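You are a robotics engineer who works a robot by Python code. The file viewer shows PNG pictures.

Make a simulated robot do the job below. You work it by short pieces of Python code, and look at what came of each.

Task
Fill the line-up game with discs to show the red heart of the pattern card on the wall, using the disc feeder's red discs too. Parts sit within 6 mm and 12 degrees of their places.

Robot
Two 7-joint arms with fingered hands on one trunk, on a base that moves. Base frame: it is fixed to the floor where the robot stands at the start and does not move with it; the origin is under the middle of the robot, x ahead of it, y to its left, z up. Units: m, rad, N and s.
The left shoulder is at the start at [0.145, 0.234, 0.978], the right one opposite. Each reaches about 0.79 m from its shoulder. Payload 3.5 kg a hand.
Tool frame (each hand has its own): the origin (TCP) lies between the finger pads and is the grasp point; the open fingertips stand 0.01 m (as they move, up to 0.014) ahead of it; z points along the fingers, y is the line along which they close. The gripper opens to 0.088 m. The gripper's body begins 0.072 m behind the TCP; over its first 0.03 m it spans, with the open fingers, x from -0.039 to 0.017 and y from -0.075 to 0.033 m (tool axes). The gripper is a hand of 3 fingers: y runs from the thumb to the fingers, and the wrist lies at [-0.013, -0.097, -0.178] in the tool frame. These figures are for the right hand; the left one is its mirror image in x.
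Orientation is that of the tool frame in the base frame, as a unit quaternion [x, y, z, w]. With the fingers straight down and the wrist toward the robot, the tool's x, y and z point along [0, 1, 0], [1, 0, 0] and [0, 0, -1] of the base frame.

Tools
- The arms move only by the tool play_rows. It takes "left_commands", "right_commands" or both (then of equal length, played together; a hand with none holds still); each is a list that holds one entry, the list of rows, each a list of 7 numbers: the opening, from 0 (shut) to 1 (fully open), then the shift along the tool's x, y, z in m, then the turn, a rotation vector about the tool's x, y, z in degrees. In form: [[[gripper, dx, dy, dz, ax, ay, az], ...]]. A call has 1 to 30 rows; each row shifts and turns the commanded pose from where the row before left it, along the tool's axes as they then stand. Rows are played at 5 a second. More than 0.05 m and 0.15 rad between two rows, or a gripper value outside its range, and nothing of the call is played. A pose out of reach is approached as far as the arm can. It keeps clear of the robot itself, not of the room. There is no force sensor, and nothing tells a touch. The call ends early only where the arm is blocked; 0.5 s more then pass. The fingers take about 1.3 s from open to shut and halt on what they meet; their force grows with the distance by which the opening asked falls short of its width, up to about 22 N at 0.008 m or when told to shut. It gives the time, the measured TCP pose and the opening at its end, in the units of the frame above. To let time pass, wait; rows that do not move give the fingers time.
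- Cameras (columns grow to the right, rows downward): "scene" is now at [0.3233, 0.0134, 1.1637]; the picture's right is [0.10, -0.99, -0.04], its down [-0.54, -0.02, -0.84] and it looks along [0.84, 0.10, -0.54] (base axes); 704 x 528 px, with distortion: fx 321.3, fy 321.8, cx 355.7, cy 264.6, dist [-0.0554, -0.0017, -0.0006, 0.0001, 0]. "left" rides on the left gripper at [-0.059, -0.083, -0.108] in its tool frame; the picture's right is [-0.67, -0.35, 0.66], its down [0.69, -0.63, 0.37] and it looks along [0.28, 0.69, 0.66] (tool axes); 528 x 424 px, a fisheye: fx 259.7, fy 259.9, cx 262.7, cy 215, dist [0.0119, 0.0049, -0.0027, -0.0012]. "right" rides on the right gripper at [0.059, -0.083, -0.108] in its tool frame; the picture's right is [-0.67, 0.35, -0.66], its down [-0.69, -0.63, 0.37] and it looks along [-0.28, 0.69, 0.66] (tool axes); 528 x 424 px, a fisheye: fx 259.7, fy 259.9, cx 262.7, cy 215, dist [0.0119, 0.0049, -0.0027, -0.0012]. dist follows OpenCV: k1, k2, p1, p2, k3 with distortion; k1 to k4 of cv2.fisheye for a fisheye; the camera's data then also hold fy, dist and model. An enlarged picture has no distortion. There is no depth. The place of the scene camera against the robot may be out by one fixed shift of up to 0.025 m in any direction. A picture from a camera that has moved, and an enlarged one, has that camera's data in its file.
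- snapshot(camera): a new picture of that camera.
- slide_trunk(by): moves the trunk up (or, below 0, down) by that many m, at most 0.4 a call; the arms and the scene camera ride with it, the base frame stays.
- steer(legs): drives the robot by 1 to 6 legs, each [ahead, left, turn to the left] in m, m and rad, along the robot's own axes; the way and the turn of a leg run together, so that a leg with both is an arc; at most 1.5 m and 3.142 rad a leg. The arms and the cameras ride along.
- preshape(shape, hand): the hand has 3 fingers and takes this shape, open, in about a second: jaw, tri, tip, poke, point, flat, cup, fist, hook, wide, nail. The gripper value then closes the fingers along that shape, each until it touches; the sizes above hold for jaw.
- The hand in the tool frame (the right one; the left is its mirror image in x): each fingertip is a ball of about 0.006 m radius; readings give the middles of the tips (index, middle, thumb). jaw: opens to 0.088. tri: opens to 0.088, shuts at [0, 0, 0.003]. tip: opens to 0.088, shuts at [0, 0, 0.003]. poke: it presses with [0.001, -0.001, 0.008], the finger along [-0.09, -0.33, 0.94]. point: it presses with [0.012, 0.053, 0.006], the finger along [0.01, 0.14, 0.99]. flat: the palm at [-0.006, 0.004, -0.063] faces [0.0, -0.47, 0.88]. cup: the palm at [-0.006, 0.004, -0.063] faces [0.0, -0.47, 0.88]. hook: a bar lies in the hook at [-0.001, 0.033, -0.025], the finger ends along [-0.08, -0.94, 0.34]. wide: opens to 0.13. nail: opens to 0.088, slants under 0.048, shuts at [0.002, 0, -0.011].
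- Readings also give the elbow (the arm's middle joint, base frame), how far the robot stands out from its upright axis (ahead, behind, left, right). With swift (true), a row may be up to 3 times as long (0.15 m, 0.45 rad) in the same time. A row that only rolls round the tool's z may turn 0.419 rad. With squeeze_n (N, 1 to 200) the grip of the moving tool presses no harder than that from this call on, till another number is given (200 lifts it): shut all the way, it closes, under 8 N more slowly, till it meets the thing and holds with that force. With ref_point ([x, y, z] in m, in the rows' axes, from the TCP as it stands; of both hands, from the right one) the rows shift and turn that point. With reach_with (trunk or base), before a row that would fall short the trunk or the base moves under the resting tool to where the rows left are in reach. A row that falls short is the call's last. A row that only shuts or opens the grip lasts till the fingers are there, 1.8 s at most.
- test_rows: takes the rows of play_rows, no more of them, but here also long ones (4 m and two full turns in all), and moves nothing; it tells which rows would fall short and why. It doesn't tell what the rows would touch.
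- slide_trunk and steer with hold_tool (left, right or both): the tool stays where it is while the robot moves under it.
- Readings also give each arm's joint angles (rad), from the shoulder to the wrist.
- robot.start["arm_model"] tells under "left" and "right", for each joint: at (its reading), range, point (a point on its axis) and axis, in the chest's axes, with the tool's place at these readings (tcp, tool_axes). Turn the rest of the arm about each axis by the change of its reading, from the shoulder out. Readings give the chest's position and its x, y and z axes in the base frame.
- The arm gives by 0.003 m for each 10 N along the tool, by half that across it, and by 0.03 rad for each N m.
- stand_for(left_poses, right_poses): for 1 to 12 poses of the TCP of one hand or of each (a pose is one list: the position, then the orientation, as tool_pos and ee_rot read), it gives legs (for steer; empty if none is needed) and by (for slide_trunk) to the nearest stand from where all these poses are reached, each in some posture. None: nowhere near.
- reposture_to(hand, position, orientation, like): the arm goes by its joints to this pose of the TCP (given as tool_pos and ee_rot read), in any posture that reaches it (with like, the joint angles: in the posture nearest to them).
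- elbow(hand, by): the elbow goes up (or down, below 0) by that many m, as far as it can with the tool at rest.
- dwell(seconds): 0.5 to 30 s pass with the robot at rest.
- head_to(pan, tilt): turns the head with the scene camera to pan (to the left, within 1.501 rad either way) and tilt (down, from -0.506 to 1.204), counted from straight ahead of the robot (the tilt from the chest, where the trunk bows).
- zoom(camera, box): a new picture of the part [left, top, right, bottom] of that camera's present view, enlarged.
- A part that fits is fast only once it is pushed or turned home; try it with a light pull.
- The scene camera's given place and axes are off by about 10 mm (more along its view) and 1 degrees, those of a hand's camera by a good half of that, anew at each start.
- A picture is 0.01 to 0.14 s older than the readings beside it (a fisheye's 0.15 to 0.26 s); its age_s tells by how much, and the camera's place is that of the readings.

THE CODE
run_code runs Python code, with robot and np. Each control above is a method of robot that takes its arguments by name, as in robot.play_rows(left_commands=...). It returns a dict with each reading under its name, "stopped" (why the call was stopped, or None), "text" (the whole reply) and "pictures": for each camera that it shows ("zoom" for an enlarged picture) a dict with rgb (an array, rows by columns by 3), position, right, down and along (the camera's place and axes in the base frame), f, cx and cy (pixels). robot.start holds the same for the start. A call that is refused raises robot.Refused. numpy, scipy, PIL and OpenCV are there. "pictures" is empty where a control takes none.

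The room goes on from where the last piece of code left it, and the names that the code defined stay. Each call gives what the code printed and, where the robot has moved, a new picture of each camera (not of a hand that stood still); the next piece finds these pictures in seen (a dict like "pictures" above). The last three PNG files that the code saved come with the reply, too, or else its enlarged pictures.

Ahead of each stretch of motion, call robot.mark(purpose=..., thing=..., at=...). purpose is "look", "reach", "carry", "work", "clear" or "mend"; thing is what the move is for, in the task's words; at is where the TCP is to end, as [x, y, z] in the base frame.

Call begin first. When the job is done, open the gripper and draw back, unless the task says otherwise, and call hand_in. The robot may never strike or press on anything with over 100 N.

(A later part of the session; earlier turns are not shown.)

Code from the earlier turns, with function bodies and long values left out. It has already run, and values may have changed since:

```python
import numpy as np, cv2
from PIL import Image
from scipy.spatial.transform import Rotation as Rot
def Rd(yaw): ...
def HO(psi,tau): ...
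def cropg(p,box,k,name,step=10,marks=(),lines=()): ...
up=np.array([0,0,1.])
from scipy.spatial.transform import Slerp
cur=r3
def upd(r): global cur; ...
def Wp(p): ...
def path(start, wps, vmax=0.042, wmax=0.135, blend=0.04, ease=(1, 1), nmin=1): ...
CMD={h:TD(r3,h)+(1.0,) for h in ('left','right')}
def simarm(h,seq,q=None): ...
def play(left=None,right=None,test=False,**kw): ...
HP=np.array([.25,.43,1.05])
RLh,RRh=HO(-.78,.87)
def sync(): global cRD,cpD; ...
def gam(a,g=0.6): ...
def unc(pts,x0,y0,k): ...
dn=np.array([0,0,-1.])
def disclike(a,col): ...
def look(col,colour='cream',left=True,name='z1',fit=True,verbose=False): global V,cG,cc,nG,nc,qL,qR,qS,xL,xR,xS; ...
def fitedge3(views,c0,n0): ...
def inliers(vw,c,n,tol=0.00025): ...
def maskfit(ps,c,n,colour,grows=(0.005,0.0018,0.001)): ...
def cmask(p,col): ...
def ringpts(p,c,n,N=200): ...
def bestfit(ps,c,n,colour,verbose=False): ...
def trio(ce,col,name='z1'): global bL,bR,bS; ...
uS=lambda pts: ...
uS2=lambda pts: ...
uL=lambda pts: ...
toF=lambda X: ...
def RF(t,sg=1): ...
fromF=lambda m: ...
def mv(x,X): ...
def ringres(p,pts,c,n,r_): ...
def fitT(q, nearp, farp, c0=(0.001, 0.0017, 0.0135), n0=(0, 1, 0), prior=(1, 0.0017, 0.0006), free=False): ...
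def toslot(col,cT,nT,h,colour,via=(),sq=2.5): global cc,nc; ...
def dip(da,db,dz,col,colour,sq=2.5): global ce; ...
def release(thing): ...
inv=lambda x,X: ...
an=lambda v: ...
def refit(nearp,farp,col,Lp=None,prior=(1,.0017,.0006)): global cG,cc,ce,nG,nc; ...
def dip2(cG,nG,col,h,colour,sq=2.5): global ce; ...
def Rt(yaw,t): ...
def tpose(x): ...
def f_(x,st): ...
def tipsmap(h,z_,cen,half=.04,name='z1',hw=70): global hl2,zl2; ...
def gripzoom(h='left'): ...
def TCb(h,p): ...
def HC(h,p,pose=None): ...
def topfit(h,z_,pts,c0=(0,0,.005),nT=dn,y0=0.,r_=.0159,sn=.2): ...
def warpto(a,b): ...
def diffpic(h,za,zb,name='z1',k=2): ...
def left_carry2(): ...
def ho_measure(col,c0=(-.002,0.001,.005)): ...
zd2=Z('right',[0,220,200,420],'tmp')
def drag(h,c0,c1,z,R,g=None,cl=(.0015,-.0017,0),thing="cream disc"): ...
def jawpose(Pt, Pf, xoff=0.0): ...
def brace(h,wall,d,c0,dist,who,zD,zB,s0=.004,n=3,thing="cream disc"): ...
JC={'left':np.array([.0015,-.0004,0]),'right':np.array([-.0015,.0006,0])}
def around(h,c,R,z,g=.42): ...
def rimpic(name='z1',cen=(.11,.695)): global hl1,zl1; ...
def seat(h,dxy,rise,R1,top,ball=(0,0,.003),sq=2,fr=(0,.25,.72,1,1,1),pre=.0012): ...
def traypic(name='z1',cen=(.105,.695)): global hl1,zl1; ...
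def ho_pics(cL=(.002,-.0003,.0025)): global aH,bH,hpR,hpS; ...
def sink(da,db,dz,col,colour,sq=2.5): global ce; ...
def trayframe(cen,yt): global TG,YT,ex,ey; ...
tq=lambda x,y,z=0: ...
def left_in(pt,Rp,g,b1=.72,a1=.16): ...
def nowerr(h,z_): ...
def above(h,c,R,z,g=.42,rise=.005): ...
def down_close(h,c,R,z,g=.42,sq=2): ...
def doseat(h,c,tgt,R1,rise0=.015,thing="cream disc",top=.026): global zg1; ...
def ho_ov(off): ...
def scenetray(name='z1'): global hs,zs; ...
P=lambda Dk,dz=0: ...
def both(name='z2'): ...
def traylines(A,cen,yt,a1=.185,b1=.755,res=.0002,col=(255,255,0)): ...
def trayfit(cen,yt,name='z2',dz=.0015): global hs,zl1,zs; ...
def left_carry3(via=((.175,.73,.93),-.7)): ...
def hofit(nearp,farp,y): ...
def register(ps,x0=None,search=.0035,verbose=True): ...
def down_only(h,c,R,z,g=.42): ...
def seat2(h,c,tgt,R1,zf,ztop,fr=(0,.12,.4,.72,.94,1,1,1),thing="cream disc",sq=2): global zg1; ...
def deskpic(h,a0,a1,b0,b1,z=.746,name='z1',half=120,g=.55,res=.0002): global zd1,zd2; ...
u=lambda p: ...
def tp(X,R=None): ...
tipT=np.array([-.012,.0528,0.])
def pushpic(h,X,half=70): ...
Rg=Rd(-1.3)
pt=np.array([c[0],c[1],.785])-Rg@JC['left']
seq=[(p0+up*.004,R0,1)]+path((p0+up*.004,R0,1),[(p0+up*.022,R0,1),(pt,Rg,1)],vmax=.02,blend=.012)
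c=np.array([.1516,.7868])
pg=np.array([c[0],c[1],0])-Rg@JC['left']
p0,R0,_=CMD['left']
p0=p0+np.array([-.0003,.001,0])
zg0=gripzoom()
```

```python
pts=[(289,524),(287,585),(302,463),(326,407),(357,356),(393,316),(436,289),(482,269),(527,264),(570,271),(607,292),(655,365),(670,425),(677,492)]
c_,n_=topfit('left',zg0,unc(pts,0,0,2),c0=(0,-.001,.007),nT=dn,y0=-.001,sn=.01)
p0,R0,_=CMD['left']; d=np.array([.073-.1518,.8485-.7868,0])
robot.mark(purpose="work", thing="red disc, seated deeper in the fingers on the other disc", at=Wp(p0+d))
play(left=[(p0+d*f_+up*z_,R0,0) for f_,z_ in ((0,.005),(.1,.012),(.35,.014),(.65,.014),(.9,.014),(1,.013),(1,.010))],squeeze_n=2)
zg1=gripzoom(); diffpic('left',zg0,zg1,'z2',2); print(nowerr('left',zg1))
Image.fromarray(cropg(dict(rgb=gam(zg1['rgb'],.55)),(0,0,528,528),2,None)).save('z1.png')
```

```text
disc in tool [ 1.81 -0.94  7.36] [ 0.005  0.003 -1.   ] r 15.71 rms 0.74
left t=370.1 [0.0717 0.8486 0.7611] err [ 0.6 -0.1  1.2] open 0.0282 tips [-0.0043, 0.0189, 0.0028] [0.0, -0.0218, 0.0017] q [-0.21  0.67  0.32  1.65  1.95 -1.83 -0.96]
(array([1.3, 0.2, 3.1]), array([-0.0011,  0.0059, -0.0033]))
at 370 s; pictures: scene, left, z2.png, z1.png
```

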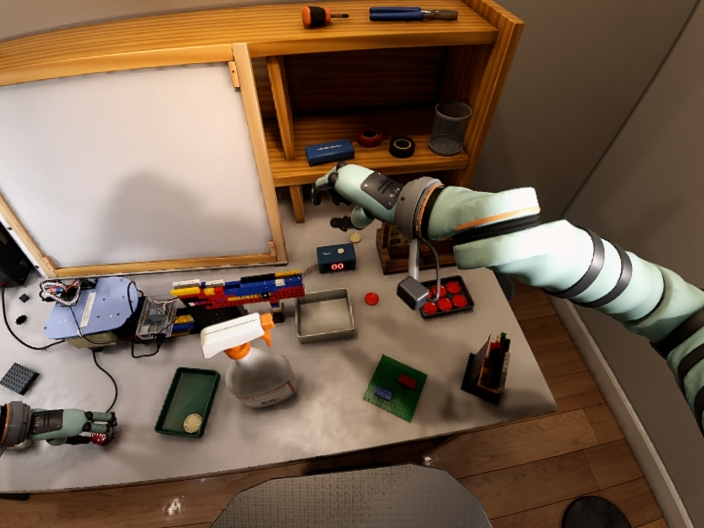

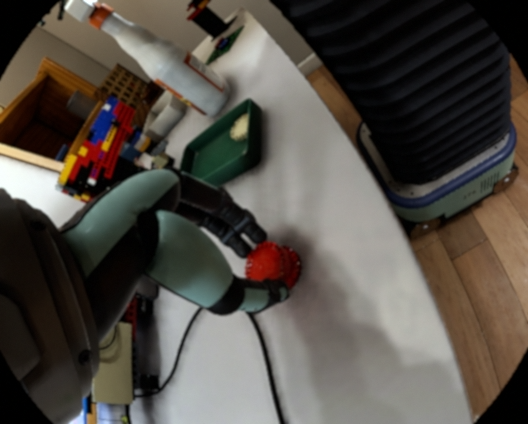

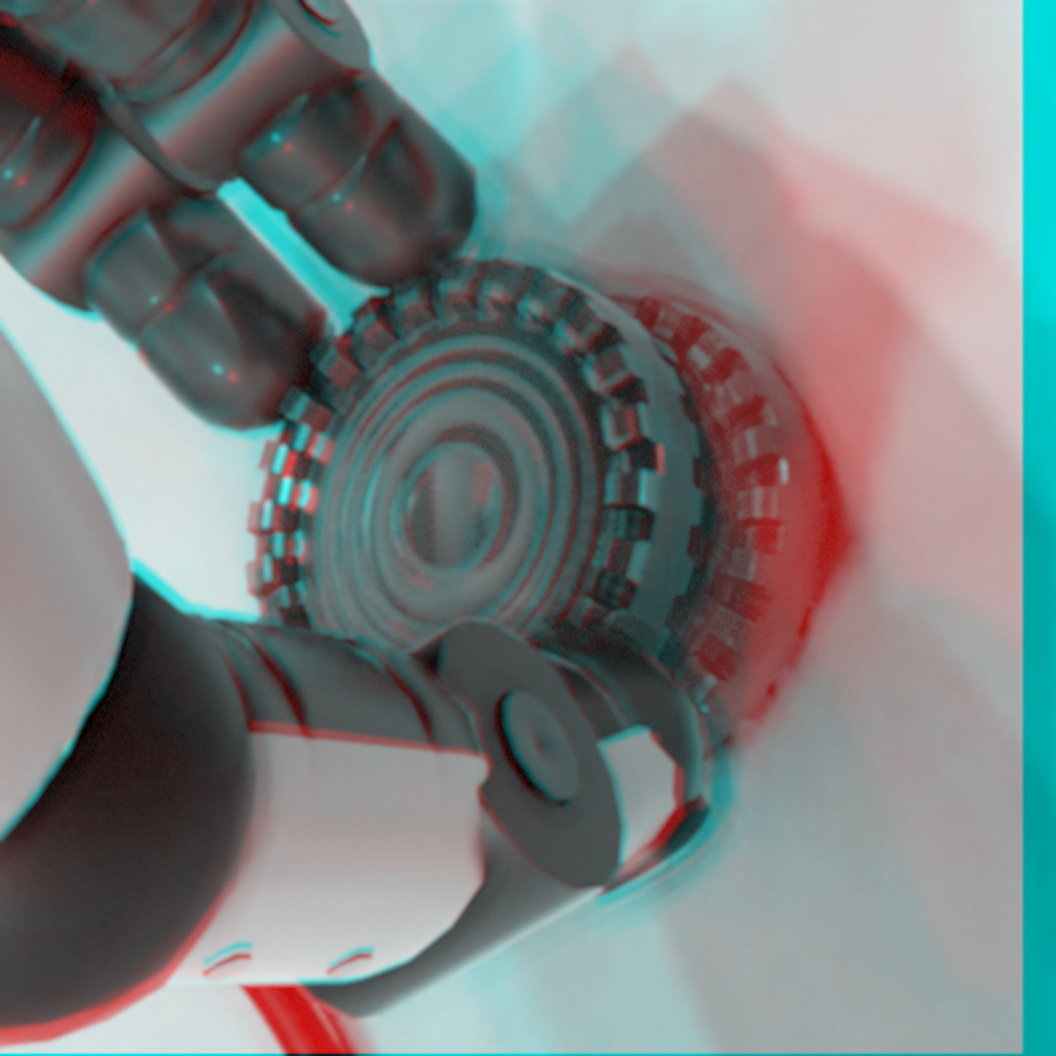

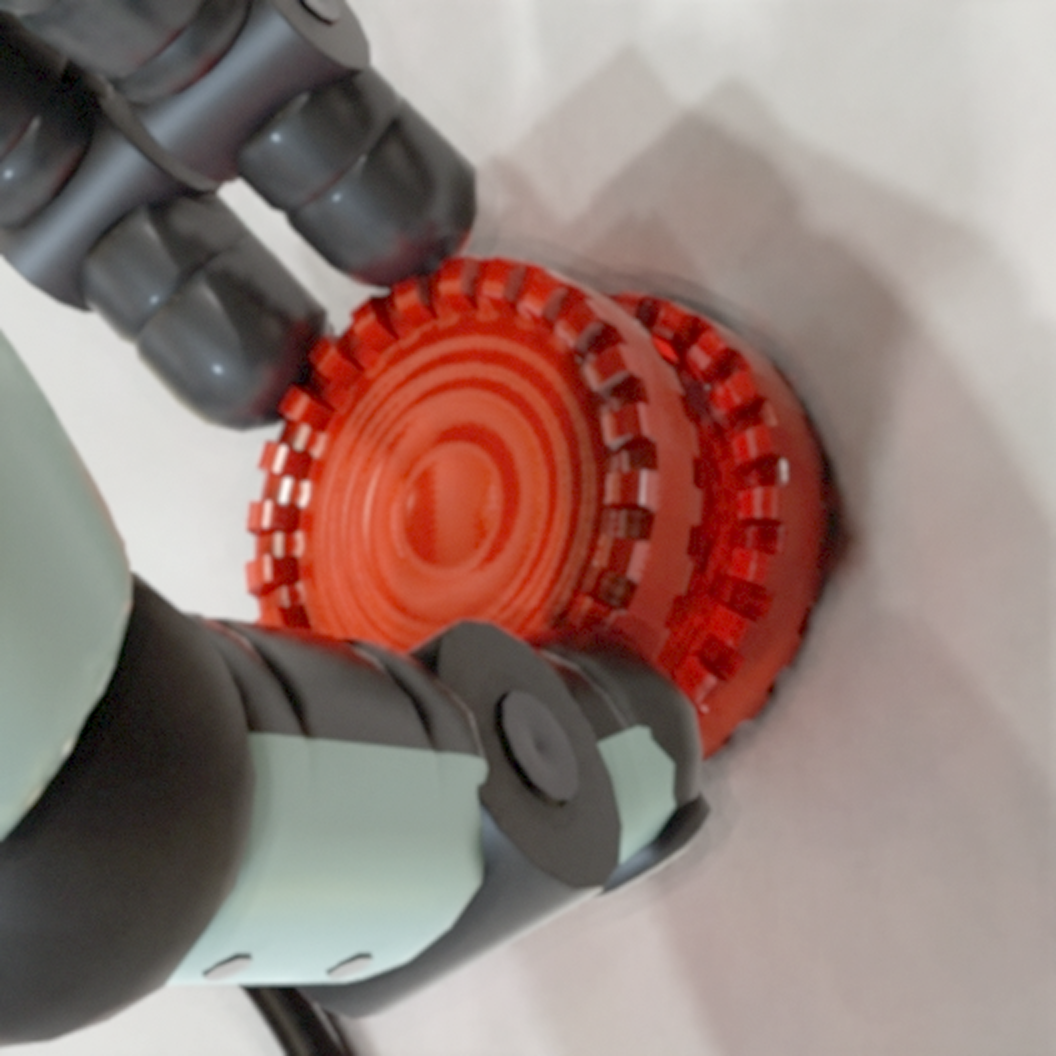

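```python
upd(robot.dwell(seconds=3)); print(cur['left_fingertips'],cur['left_opening'])
zg2=gripzoom(); diffpic('left',zg1,zg2,'z2',2)
```

```text
[[-0.0043, 0.0189, 0.0028], [0.0102, 0.019, 0.0032], [0.0, -0.0218, 0.0017]] 0.0282
at 373 s; pictures: scene, z2.png
```

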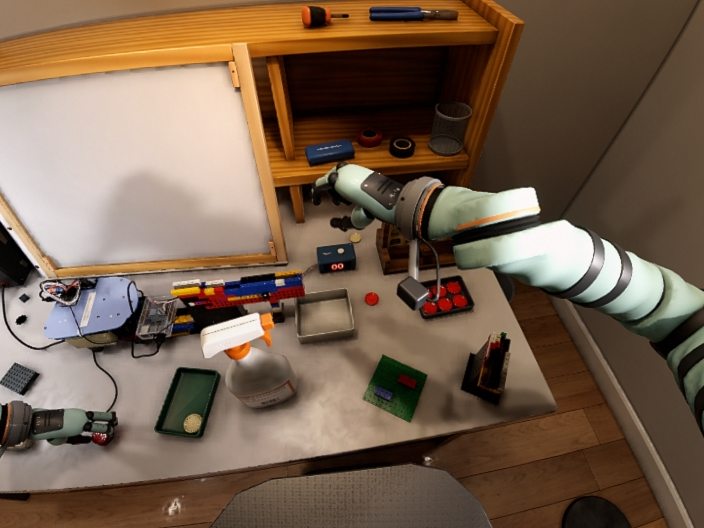

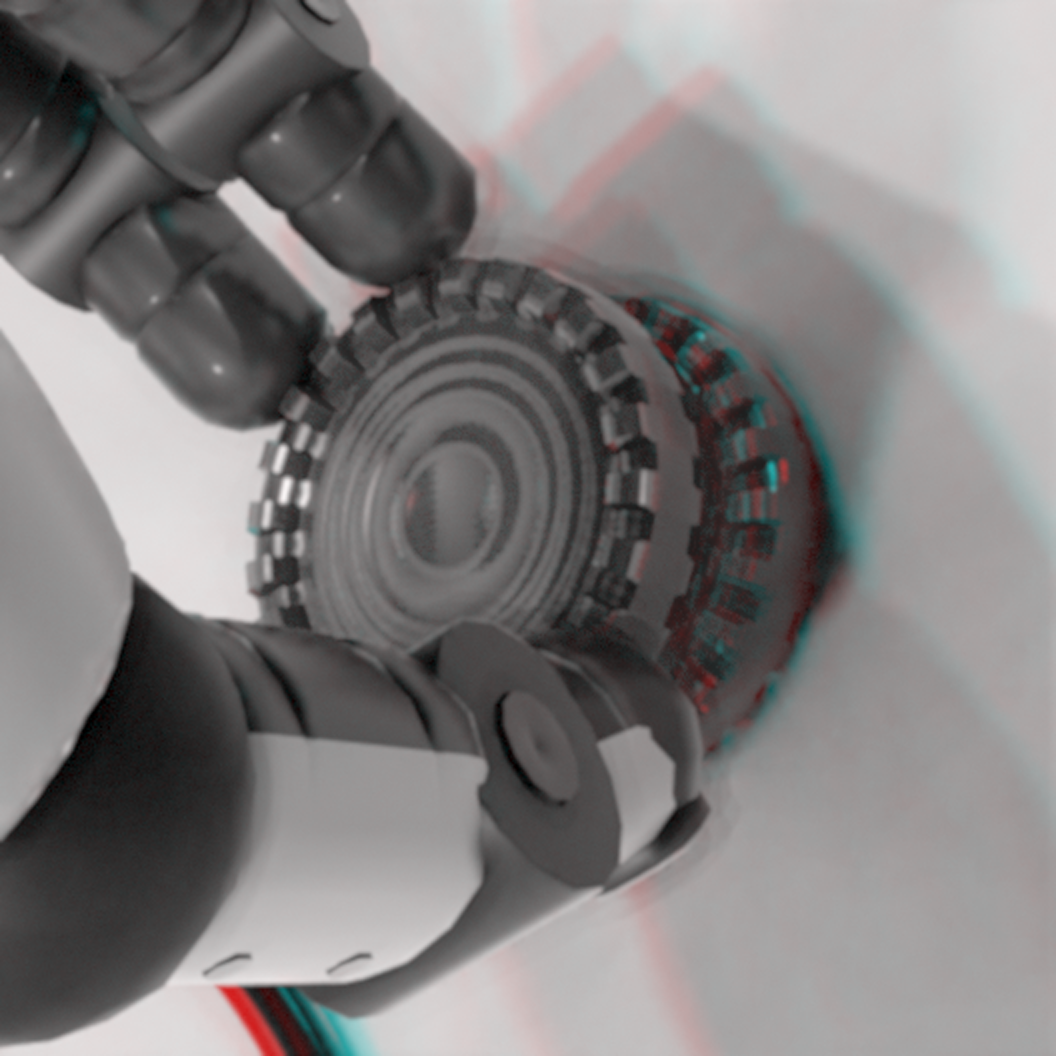

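```python
robot.mark(purpose="carry", thing="red disc to the right hand", at=Wp(HP)); sync()
seq=path(CMD['left'],[((.085,.835,.82),Rd(-1.2),0),((.14,.78,.93),Rd(-.85),0),((.25,.68,1.06),HO(-.5,.3)[0],0),(HP,RLh,0)],vmax=.032,wmax=.11); simarm('left',seq)
k=6; print(seq[k-1][0])
play(left=path(CMD['left'],[((.085,.835,.82),Rd(-1.2),0),((.13,.79,.91),Rd(-.9),0)],vmax=.032,wmax=.11),squeeze_n=2)
zg3=gripzoom(); diffpic('left',zg2,zg3,'z2',2)
```

```text
left 22 rows; bottle 0.103 margin 0.37 err 0.0002 |q6| 1.51 dq 0.17 [ 0.88  0.56 -0.43  1.63  2.03 -1.51  0.83] elbow [0.08 0.77 1.04]
[0.1268 0.7933 0.9031]
left t=375.0 [0.1304 0.7917 0.9116] err [0.4 1.7 1.6] open 0.0001 tips [-0.0049, 0.0041, 0.0047] [0.0004, -0.0061, 0.0031] q [-0.17  0.86  0.35  2.1   1.88 -1.68 -0.14]
at 375 s; pictures: scene, left, z2.png
```

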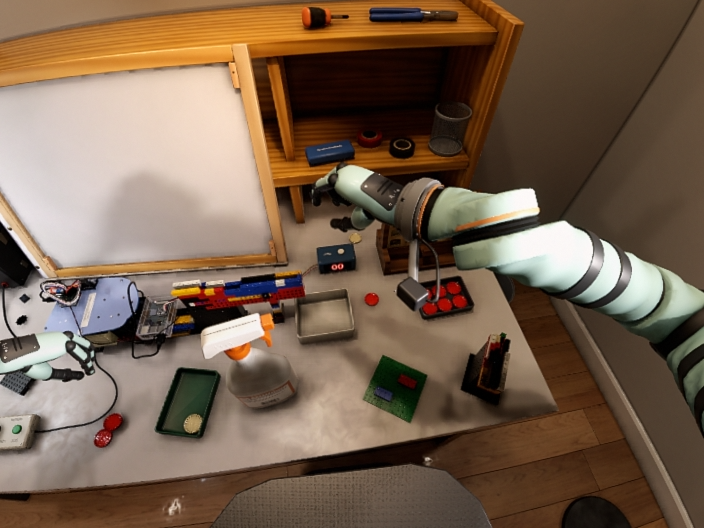

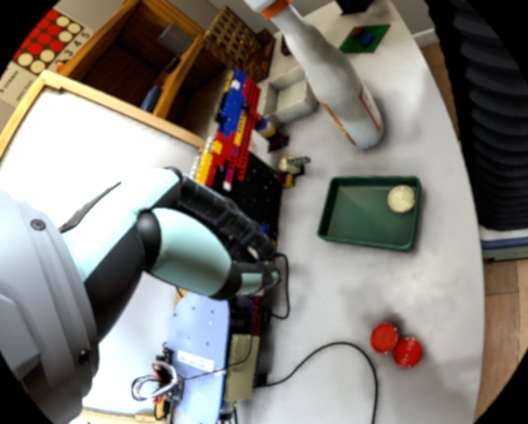

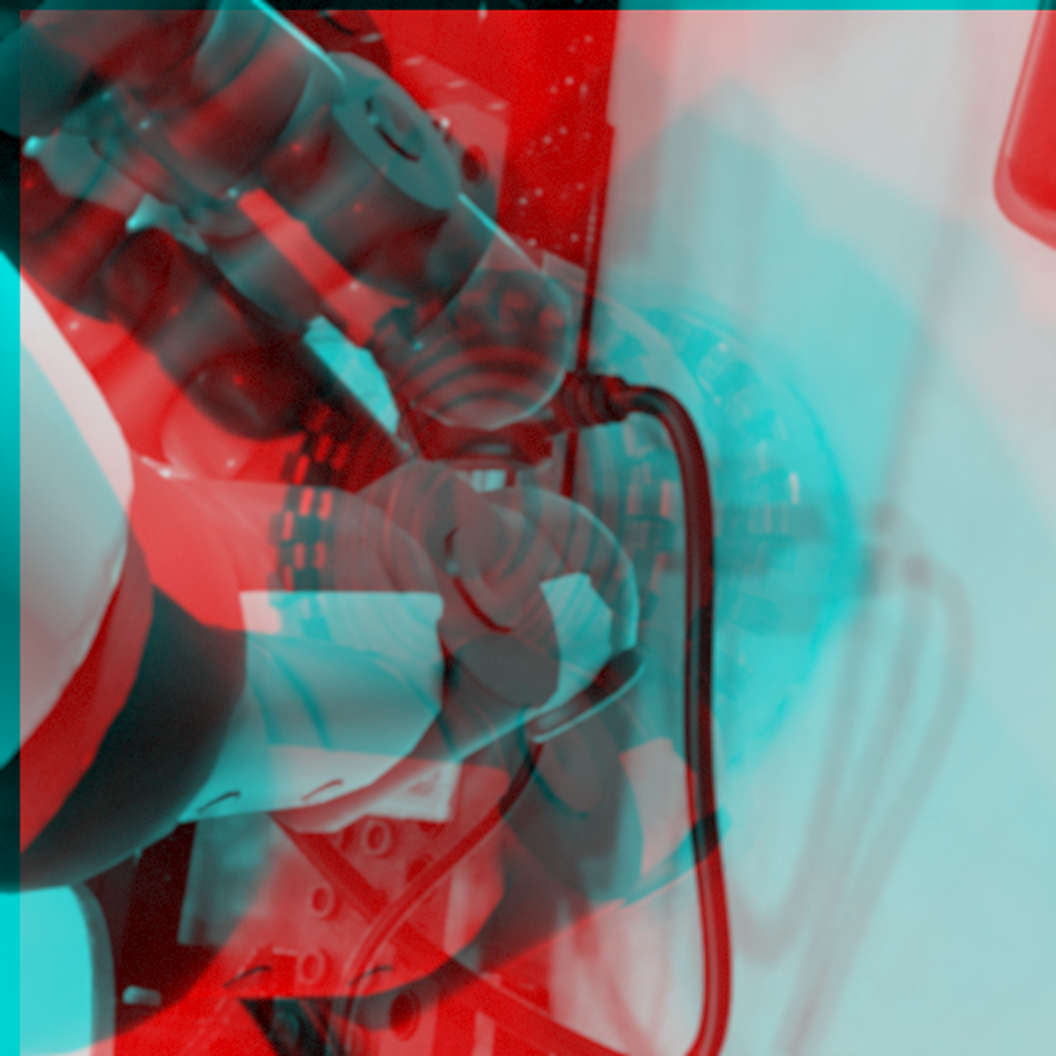

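```python
deskpic('left',.04,.15,.79,.89,half=50)
Image.fromarray(cv2.resize(gam(zd2['rgb'],.6),None,fx=1.6,fy=1.6,interpolation=cv2.INTER_CUBIC)).save('z2.png')
```

```text
(array([1.1, 0.9, 1.8]), array([-0.0022,  0.0089,  0.    ]))
at 375 s; pictures: z1.png, z2.png
```

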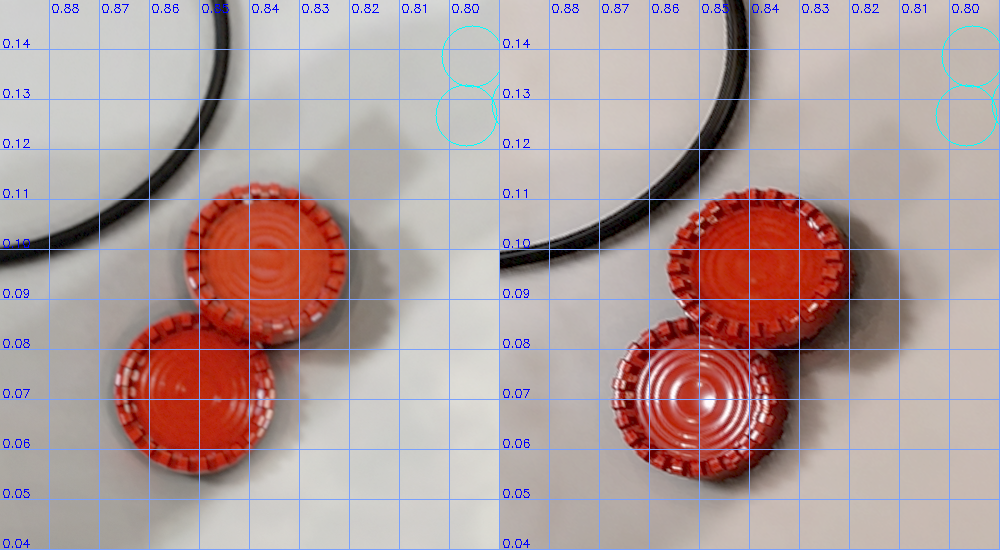

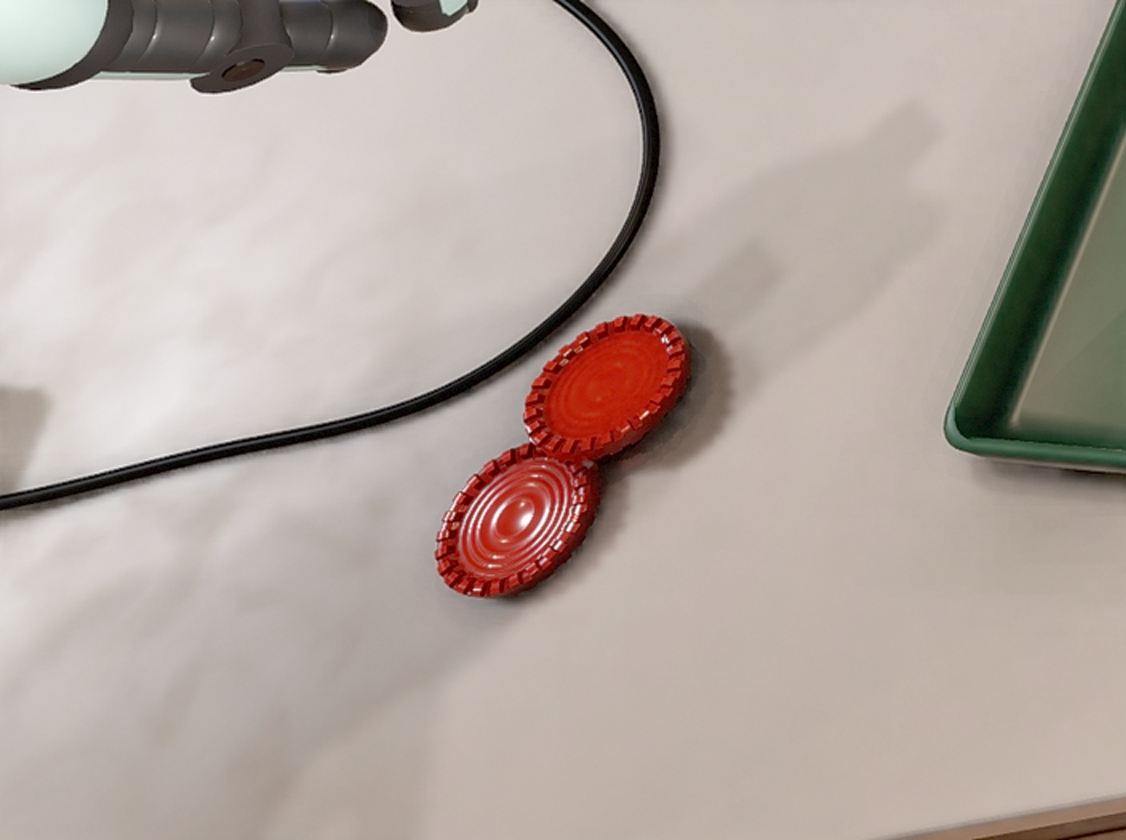

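```python
Rg=Rd(-1.9); c=np.array([.0708,.850]); sync()
robot.mark(purpose="reach", thing="loose red disc", at=Wp((c[0],c[1],.7497)))
pt=np.array([c[0],c[1],.763])-Rg@JC['left']
seq=[(p,R,.47) for p,R,_ in path(CMD['left'],[(pt+np.array([.004,-.004,.04]),Rg,.47),(pt,Rg,.47)])]; simarm('left',seq)
play(left=seq); deskpic('left',.03,.14,.79,.90,half=90)
```

```text
left 10 rows; bottle 0.179 margin 0.42 err 0.0000 |q6| 1.69 dq 0.15 [-0.07  0.79  0.14  1.53  2.16 -2.18 -1.2 ] elbow [-0.17  0.89  0.98]
left t=377.5 [0.0717 0.85   0.764 ] err [ 2.4 -0.1  1. ] open 0.0403 tips [-0.0053, 0.0258, 0.0034] [0.0, -0.0277, 0.0031] q [-0.05  0.79  0.14  1.51  2.17 -2.2  -1.19]
(array([2.4, 0.6, 1.3]), array([-0.0021,  0.0049,  0.0002]))
at 377 s; pictures: scene, left, z1.png
```

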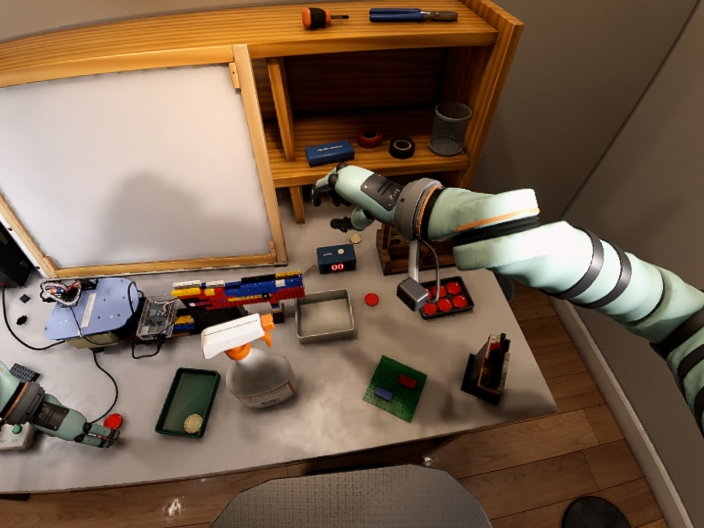

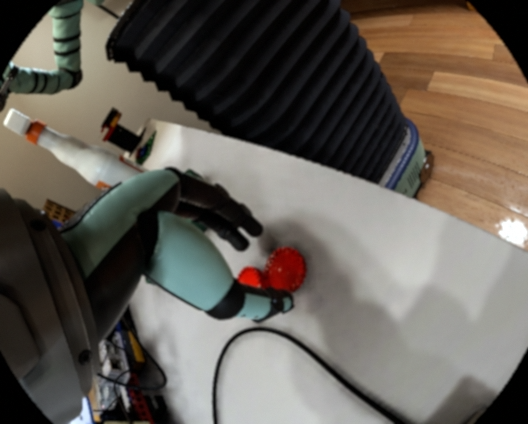

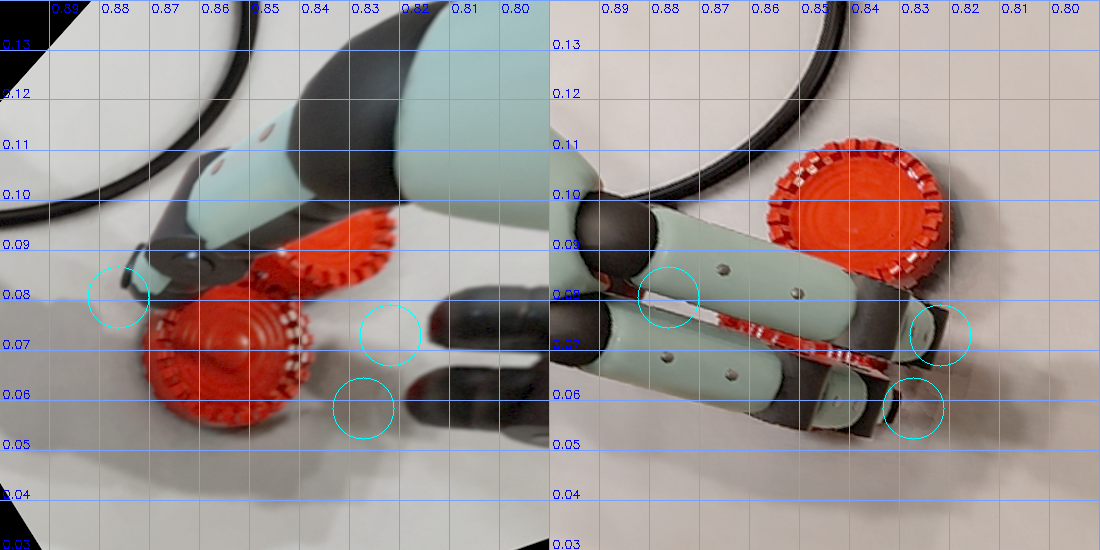

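```python
c=np.array([.0688,.851]); down_only('left',c,Rg,.7496,g=.47)
zg0=gripzoom(); Image.fromarray(cropg(dict(rgb=gam(zg0['rgb'],.55)),(0,0,528,528),2,None)).save('z2.png'); deskpic('left',.03,.14,.79,.90,half=90)
```

```text
left t=378.7 [0.0668 0.853  0.7521] err [-0.4  1.9  2.5] open 0.0403 tips [-0.0053, 0.0258, 0.0034] [0.0, -0.0277, 0.0031] q [-0.05  0.76  0.14  1.48  2.13 -2.18 -1.23]
(array([1. , 1.8, 1.3]), array([-0.0023,  0.004 ,  0.002 ]))
at 379 s; pictures: scene, left, z2.png, z1.png
```

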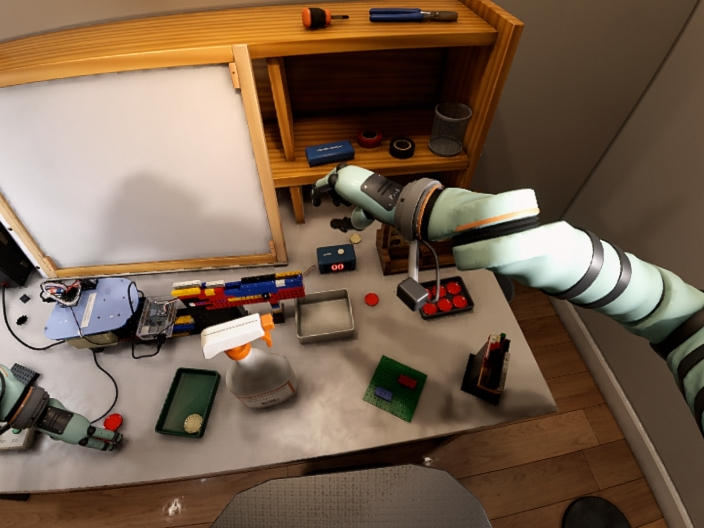

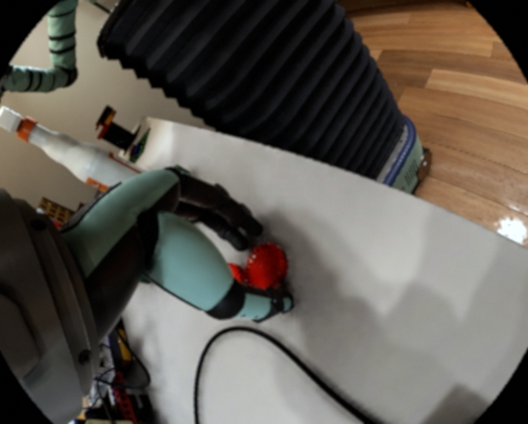

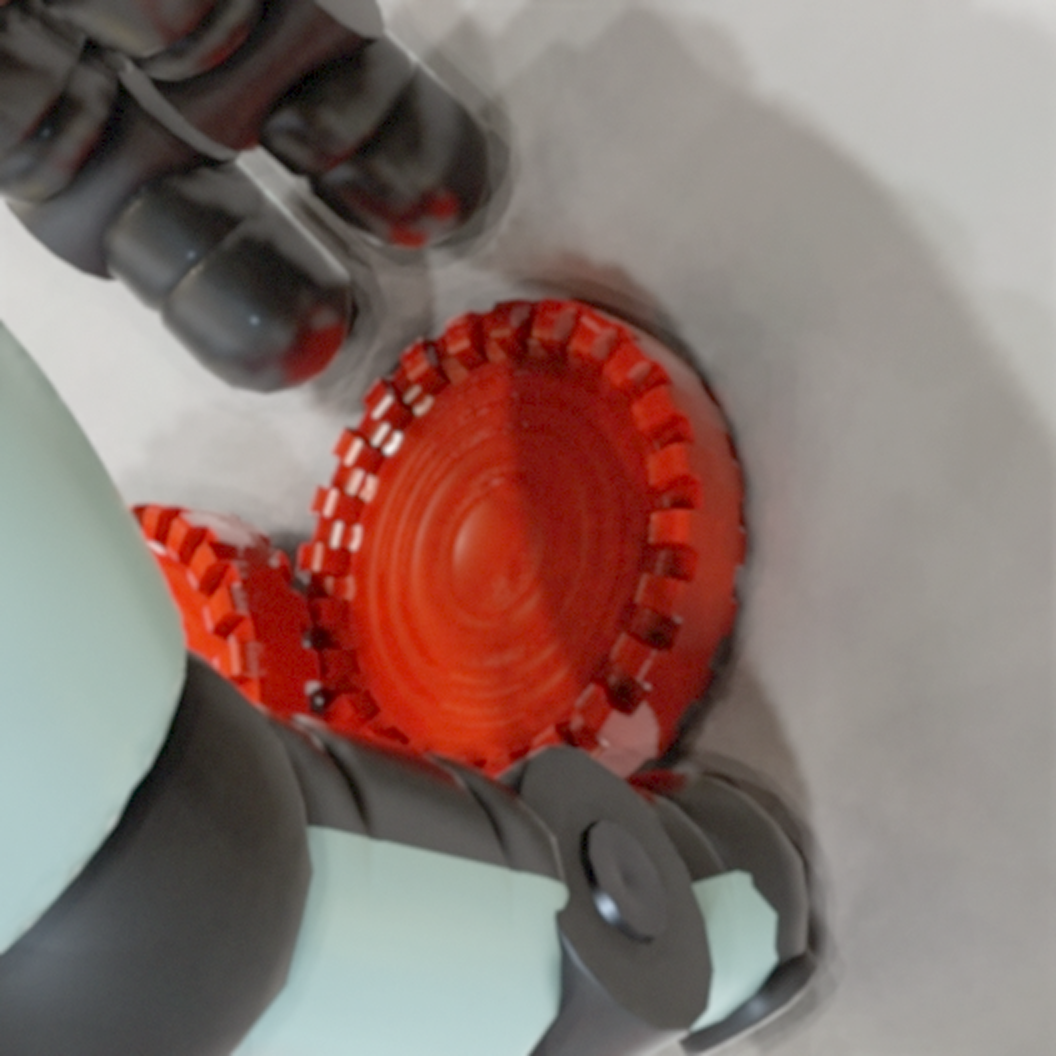

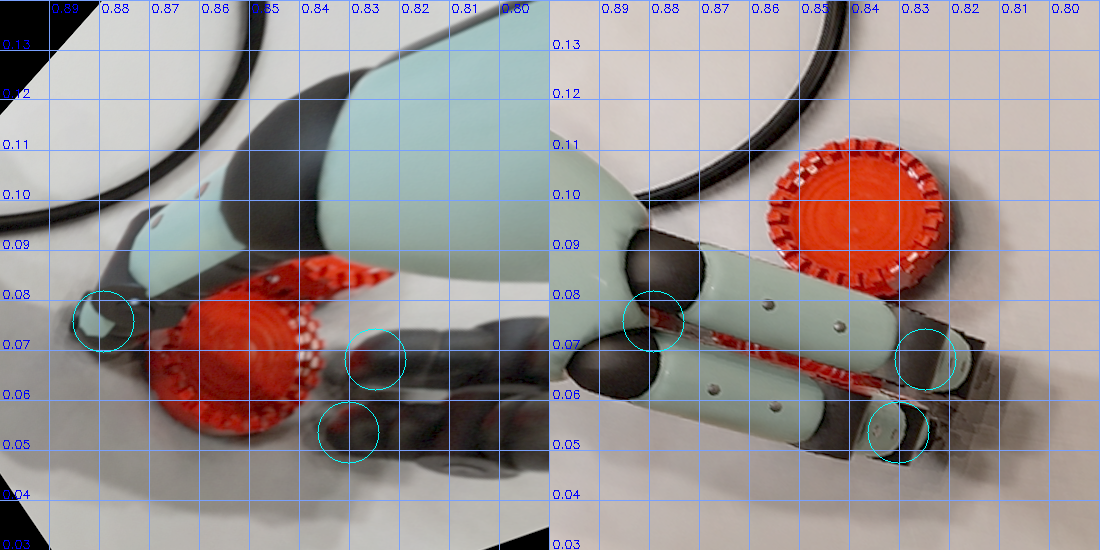

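```python
p0,R0,_=CMD['left']; p0=p0+np.array([.0006,-.0002,0])
play(left=[(p0,R0,0)]*2+[(p0+up*.0002,R0,0)],squeeze_n=2); print(cur['left_fingertips']); zg0=gripzoom()
Image.fromarray(cropg(dict(rgb=gam(zg0['rgb'],.55)),(0,0,528,528),2,None)).save('z1.png')
```

```text
left t=380.2 [0.0667 0.8531 0.7524] err [-1.1  2.2  2.6] open 0.0266 tips [-0.0054, 0.0193, 0.0048] [-0.0001, -0.0207, 0.0028] q [-0.05  0.76  0.14  1.48  2.13 -2.18 -1.23]
[[-0.0054, 0.0193, 0.0048], [0.0094, 0.0197, 0.0035], [-0.0001, -0.0207, 0.0028]]
at 380 s; pictures: scene, left, z1.png
```

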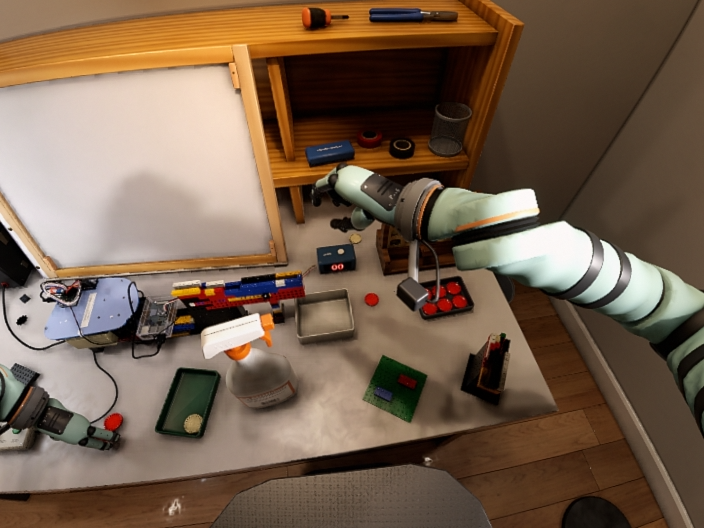

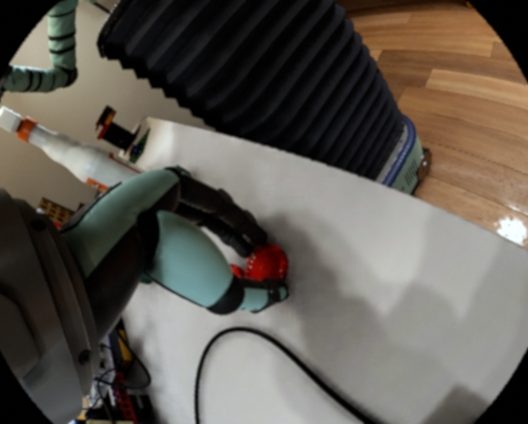

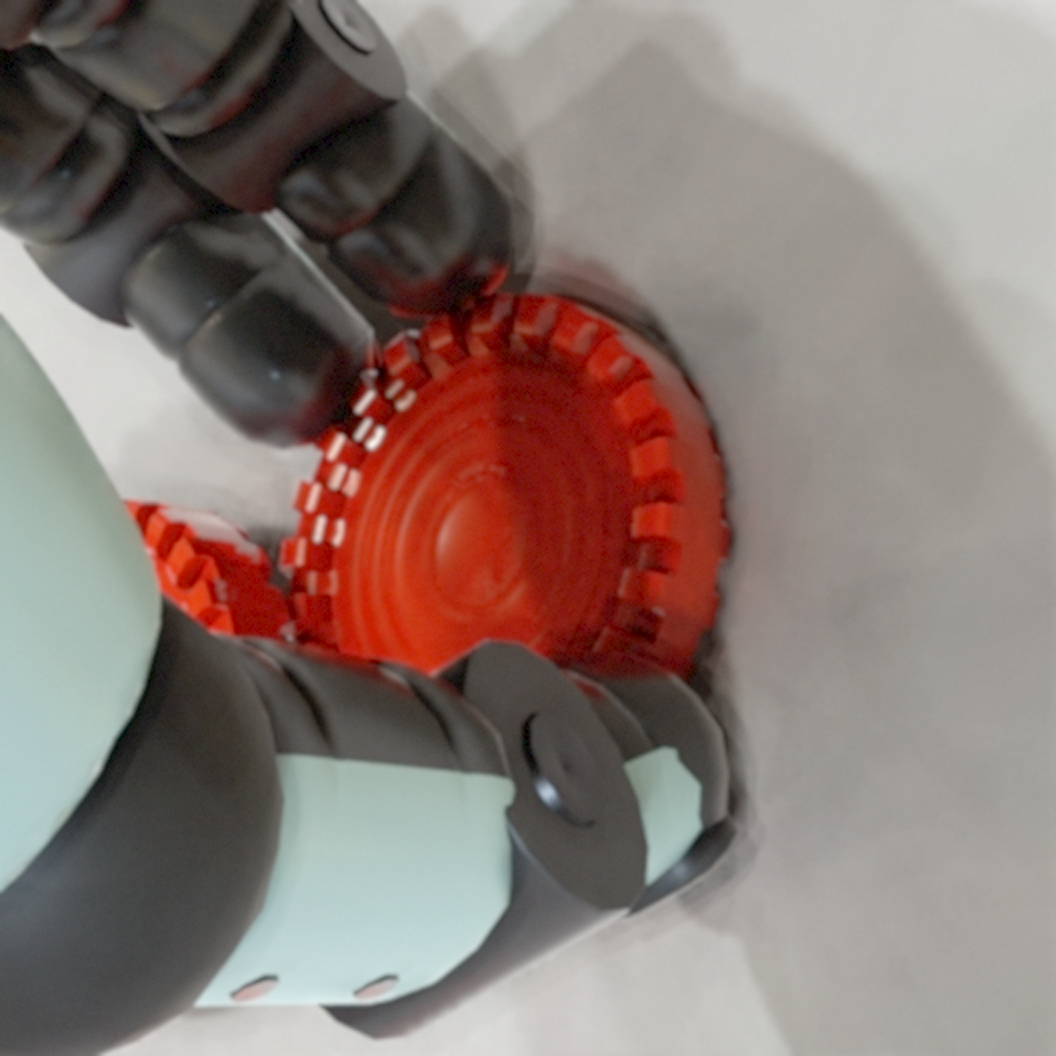

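```python
pts=[(282,552),(296,493),(319,436),(352,386),(388,344),(430,317),(476,298),(520,294),(563,300),(600,321),(645,385),(662,452),(669,520)]
c_,n_=topfit('left',zg0,unc(pts,0,0,2),c0=(0,-.001,.007),nT=dn,y0=-.0006,sn=.01)
assert c_[2]<.0088
p0,R0,_=CMD['left']; b_=np.array([c_[0],c_[1],.003]); B0=p0+R0@b_; uu=np.array([.88,-.473,0]); print(B0)
dd=np.array([.0965-.0708,.8373-.851,0]); R1=Rd(-1.4); sl=Slerp([0,1],Rot.from_matrix([R0,R1]))
robot.mark(purpose="work", thing="red disc, seated in the fingers on the other disc", at=Wp(p0+dd))
seq=[]
for off,f_,z_ in ((-uu*.003,0,.0008),(-uu*.007,0,.0015),(-uu*.008,.05,.006),(-uu*.004,.25,.011),(dd*.25,.5,.013),(dd*.65,.75,.013),(dd*.93,.95,.012),(dd,1,.010)):
    Rk=sl(f_).as_matrix(); seq.append((B0+off+up*z_-Rk@b_,Rk,0))
play(left=seq,squeeze_n=2); z00=p0[2]
zg1=gripzoom(); diffpic('left',zg0,zg1,'z2',1.5); print(nowerr('left',zg1))
Image.fromarray(cropg(dict(rgb=gam(zg1['rgb'],.55)),(0,0,528,528),2,None)).save('z1.png')
```

```text
disc in tool [ 2.87 -0.56  8.  ] [ 0.002  0.007 -1.   ] r 15.80 rms 0.71
[0.0708 0.8505 0.7468]
left t=382.3 [0.0945 0.8381 0.7594] err [ 0.8  2.3 -0.4] open 0.0023 tips [-0.0055, 0.0036, 0.0042] [-0.0001, -0.0095, 0.0026] q [-0.11  0.67  0.27  1.58  1.96 -1.92 -0.96]
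(array([0.5, 1.8, 0.2]), array([-0.0055,  0.0079,  0.0011]))
at 382 s; pictures: scene, left, z2.png, z1.png
```

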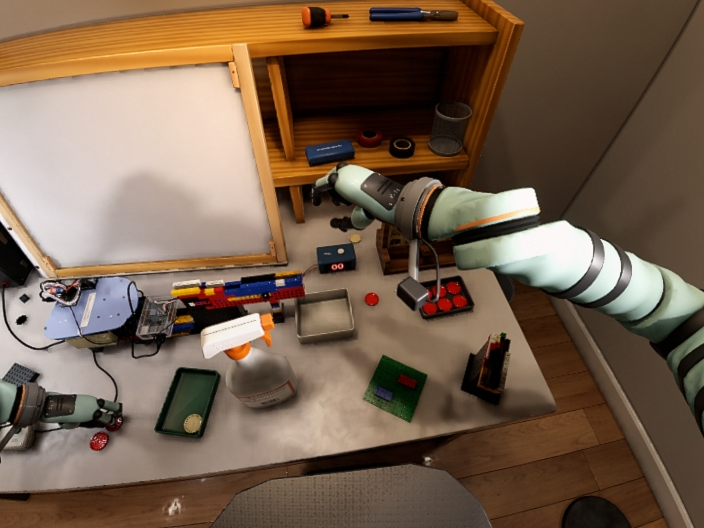

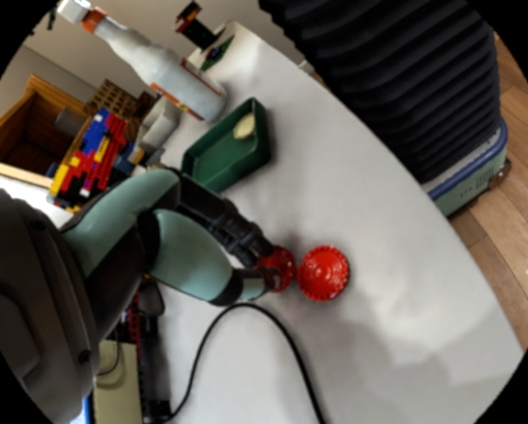

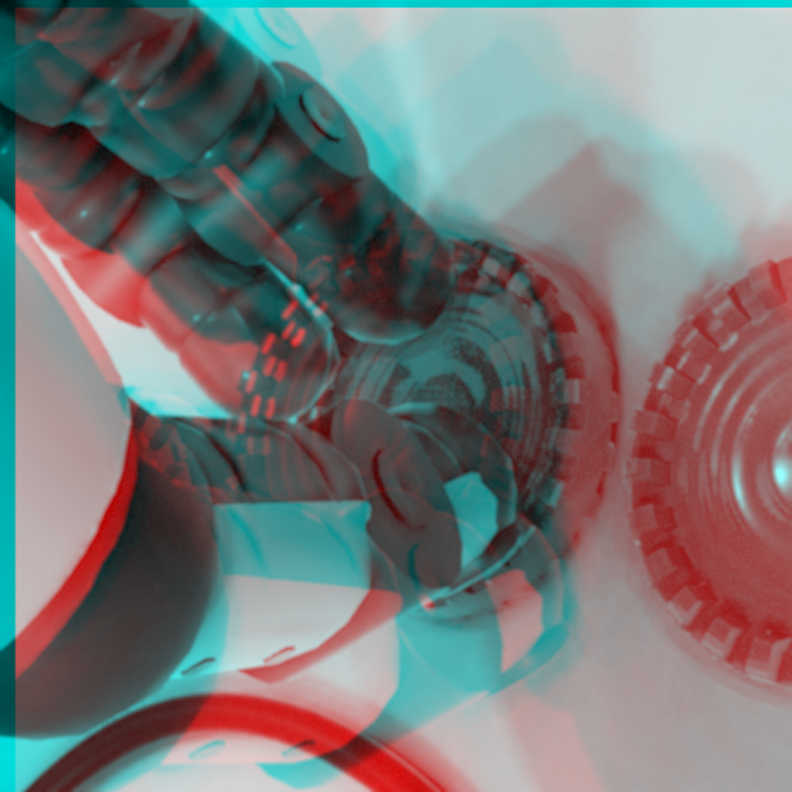

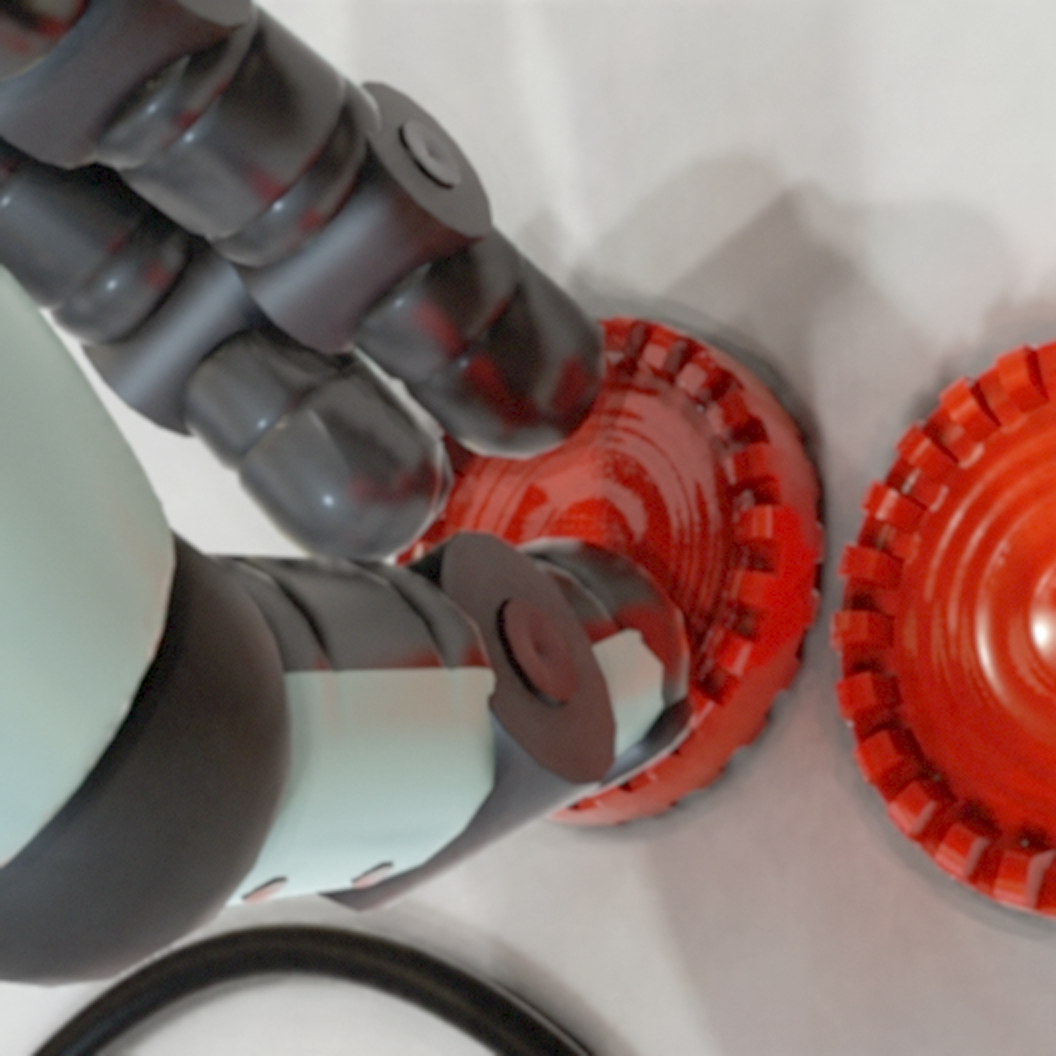

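```python
Rg=Rd(-1.4); p0,R0,_=CMD['left']
robot.mark(purpose="mend", thing="red disc", at=Wp((.0965,.837,.7485)))
play(left=[(p0,Rg,.45)]); deskpic('left',.03,.14,.79,.90,half=90)
```

```text
left t=383.4 [0.0944 0.8381 0.7595] err [ 0.7  2.3 -0.3] open 0.0386 tips [-0.0043, 0.0252, 0.004] [-0.0005, -0.028, 0.003] q [-0.11  0.67  0.27  1.58  1.96 -1.92 -0.96]
(array([0.4, 1.7, 0.2]), array([-0.0054,  0.0072, -0.0002]))
at 383 s; pictures: scene, left, z1.png
```

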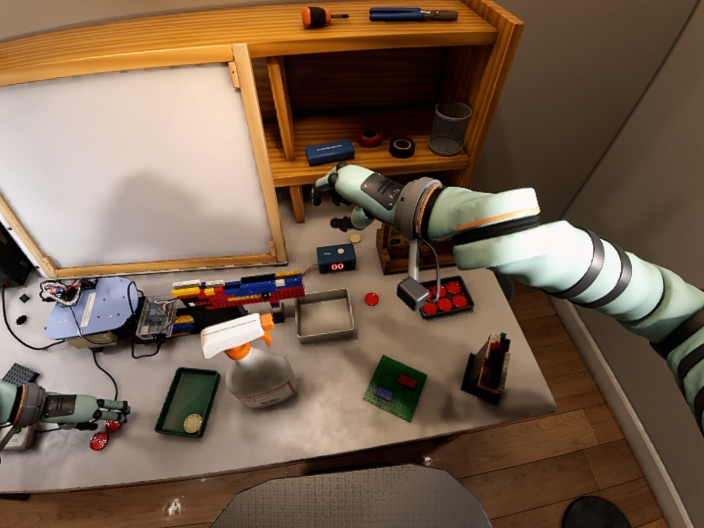

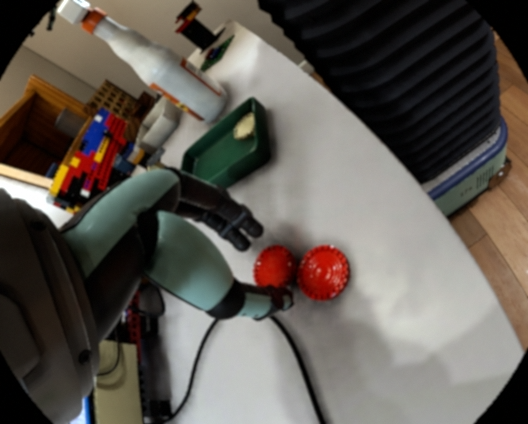

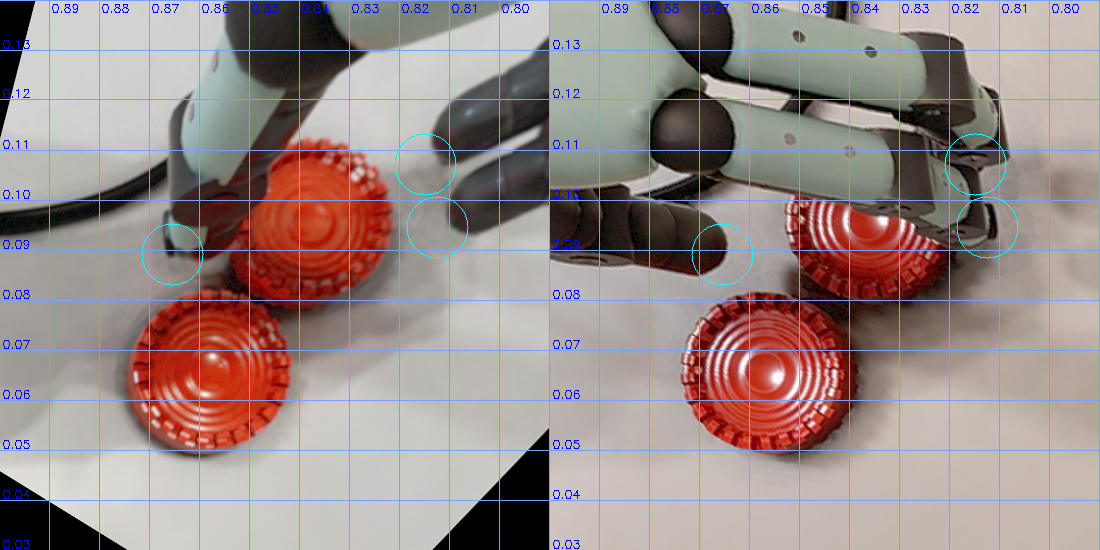

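```python
c=np.array([.0963,.8350]); down_only('left',c,Rg,.7484,g=.45)
zg0=gripzoom(); Image.fromarray(cropg(dict(rgb=gam(zg0['rgb'],.55)),(0,0,528,528),2,None)).save('z2.png'); deskpic('left',.03,.14,.79,.90,half=90)
```

```text
left t=384.6 [0.0946 0.8351 0.75  ] err [-0.3  0.8  1.6] open 0.0387 tips [-0.0052, 0.0263, 0.0021] [-0.0005, -0.028, 0.003] q [-0.1   0.65  0.26  1.56  1.93 -1.9  -0.99]
(array([0.2, 1. , 2.7]), array([-0.0061,  0.0079,  0.0001]))
at 385 s; pictures: scene, left, z2.png, z1.png
```

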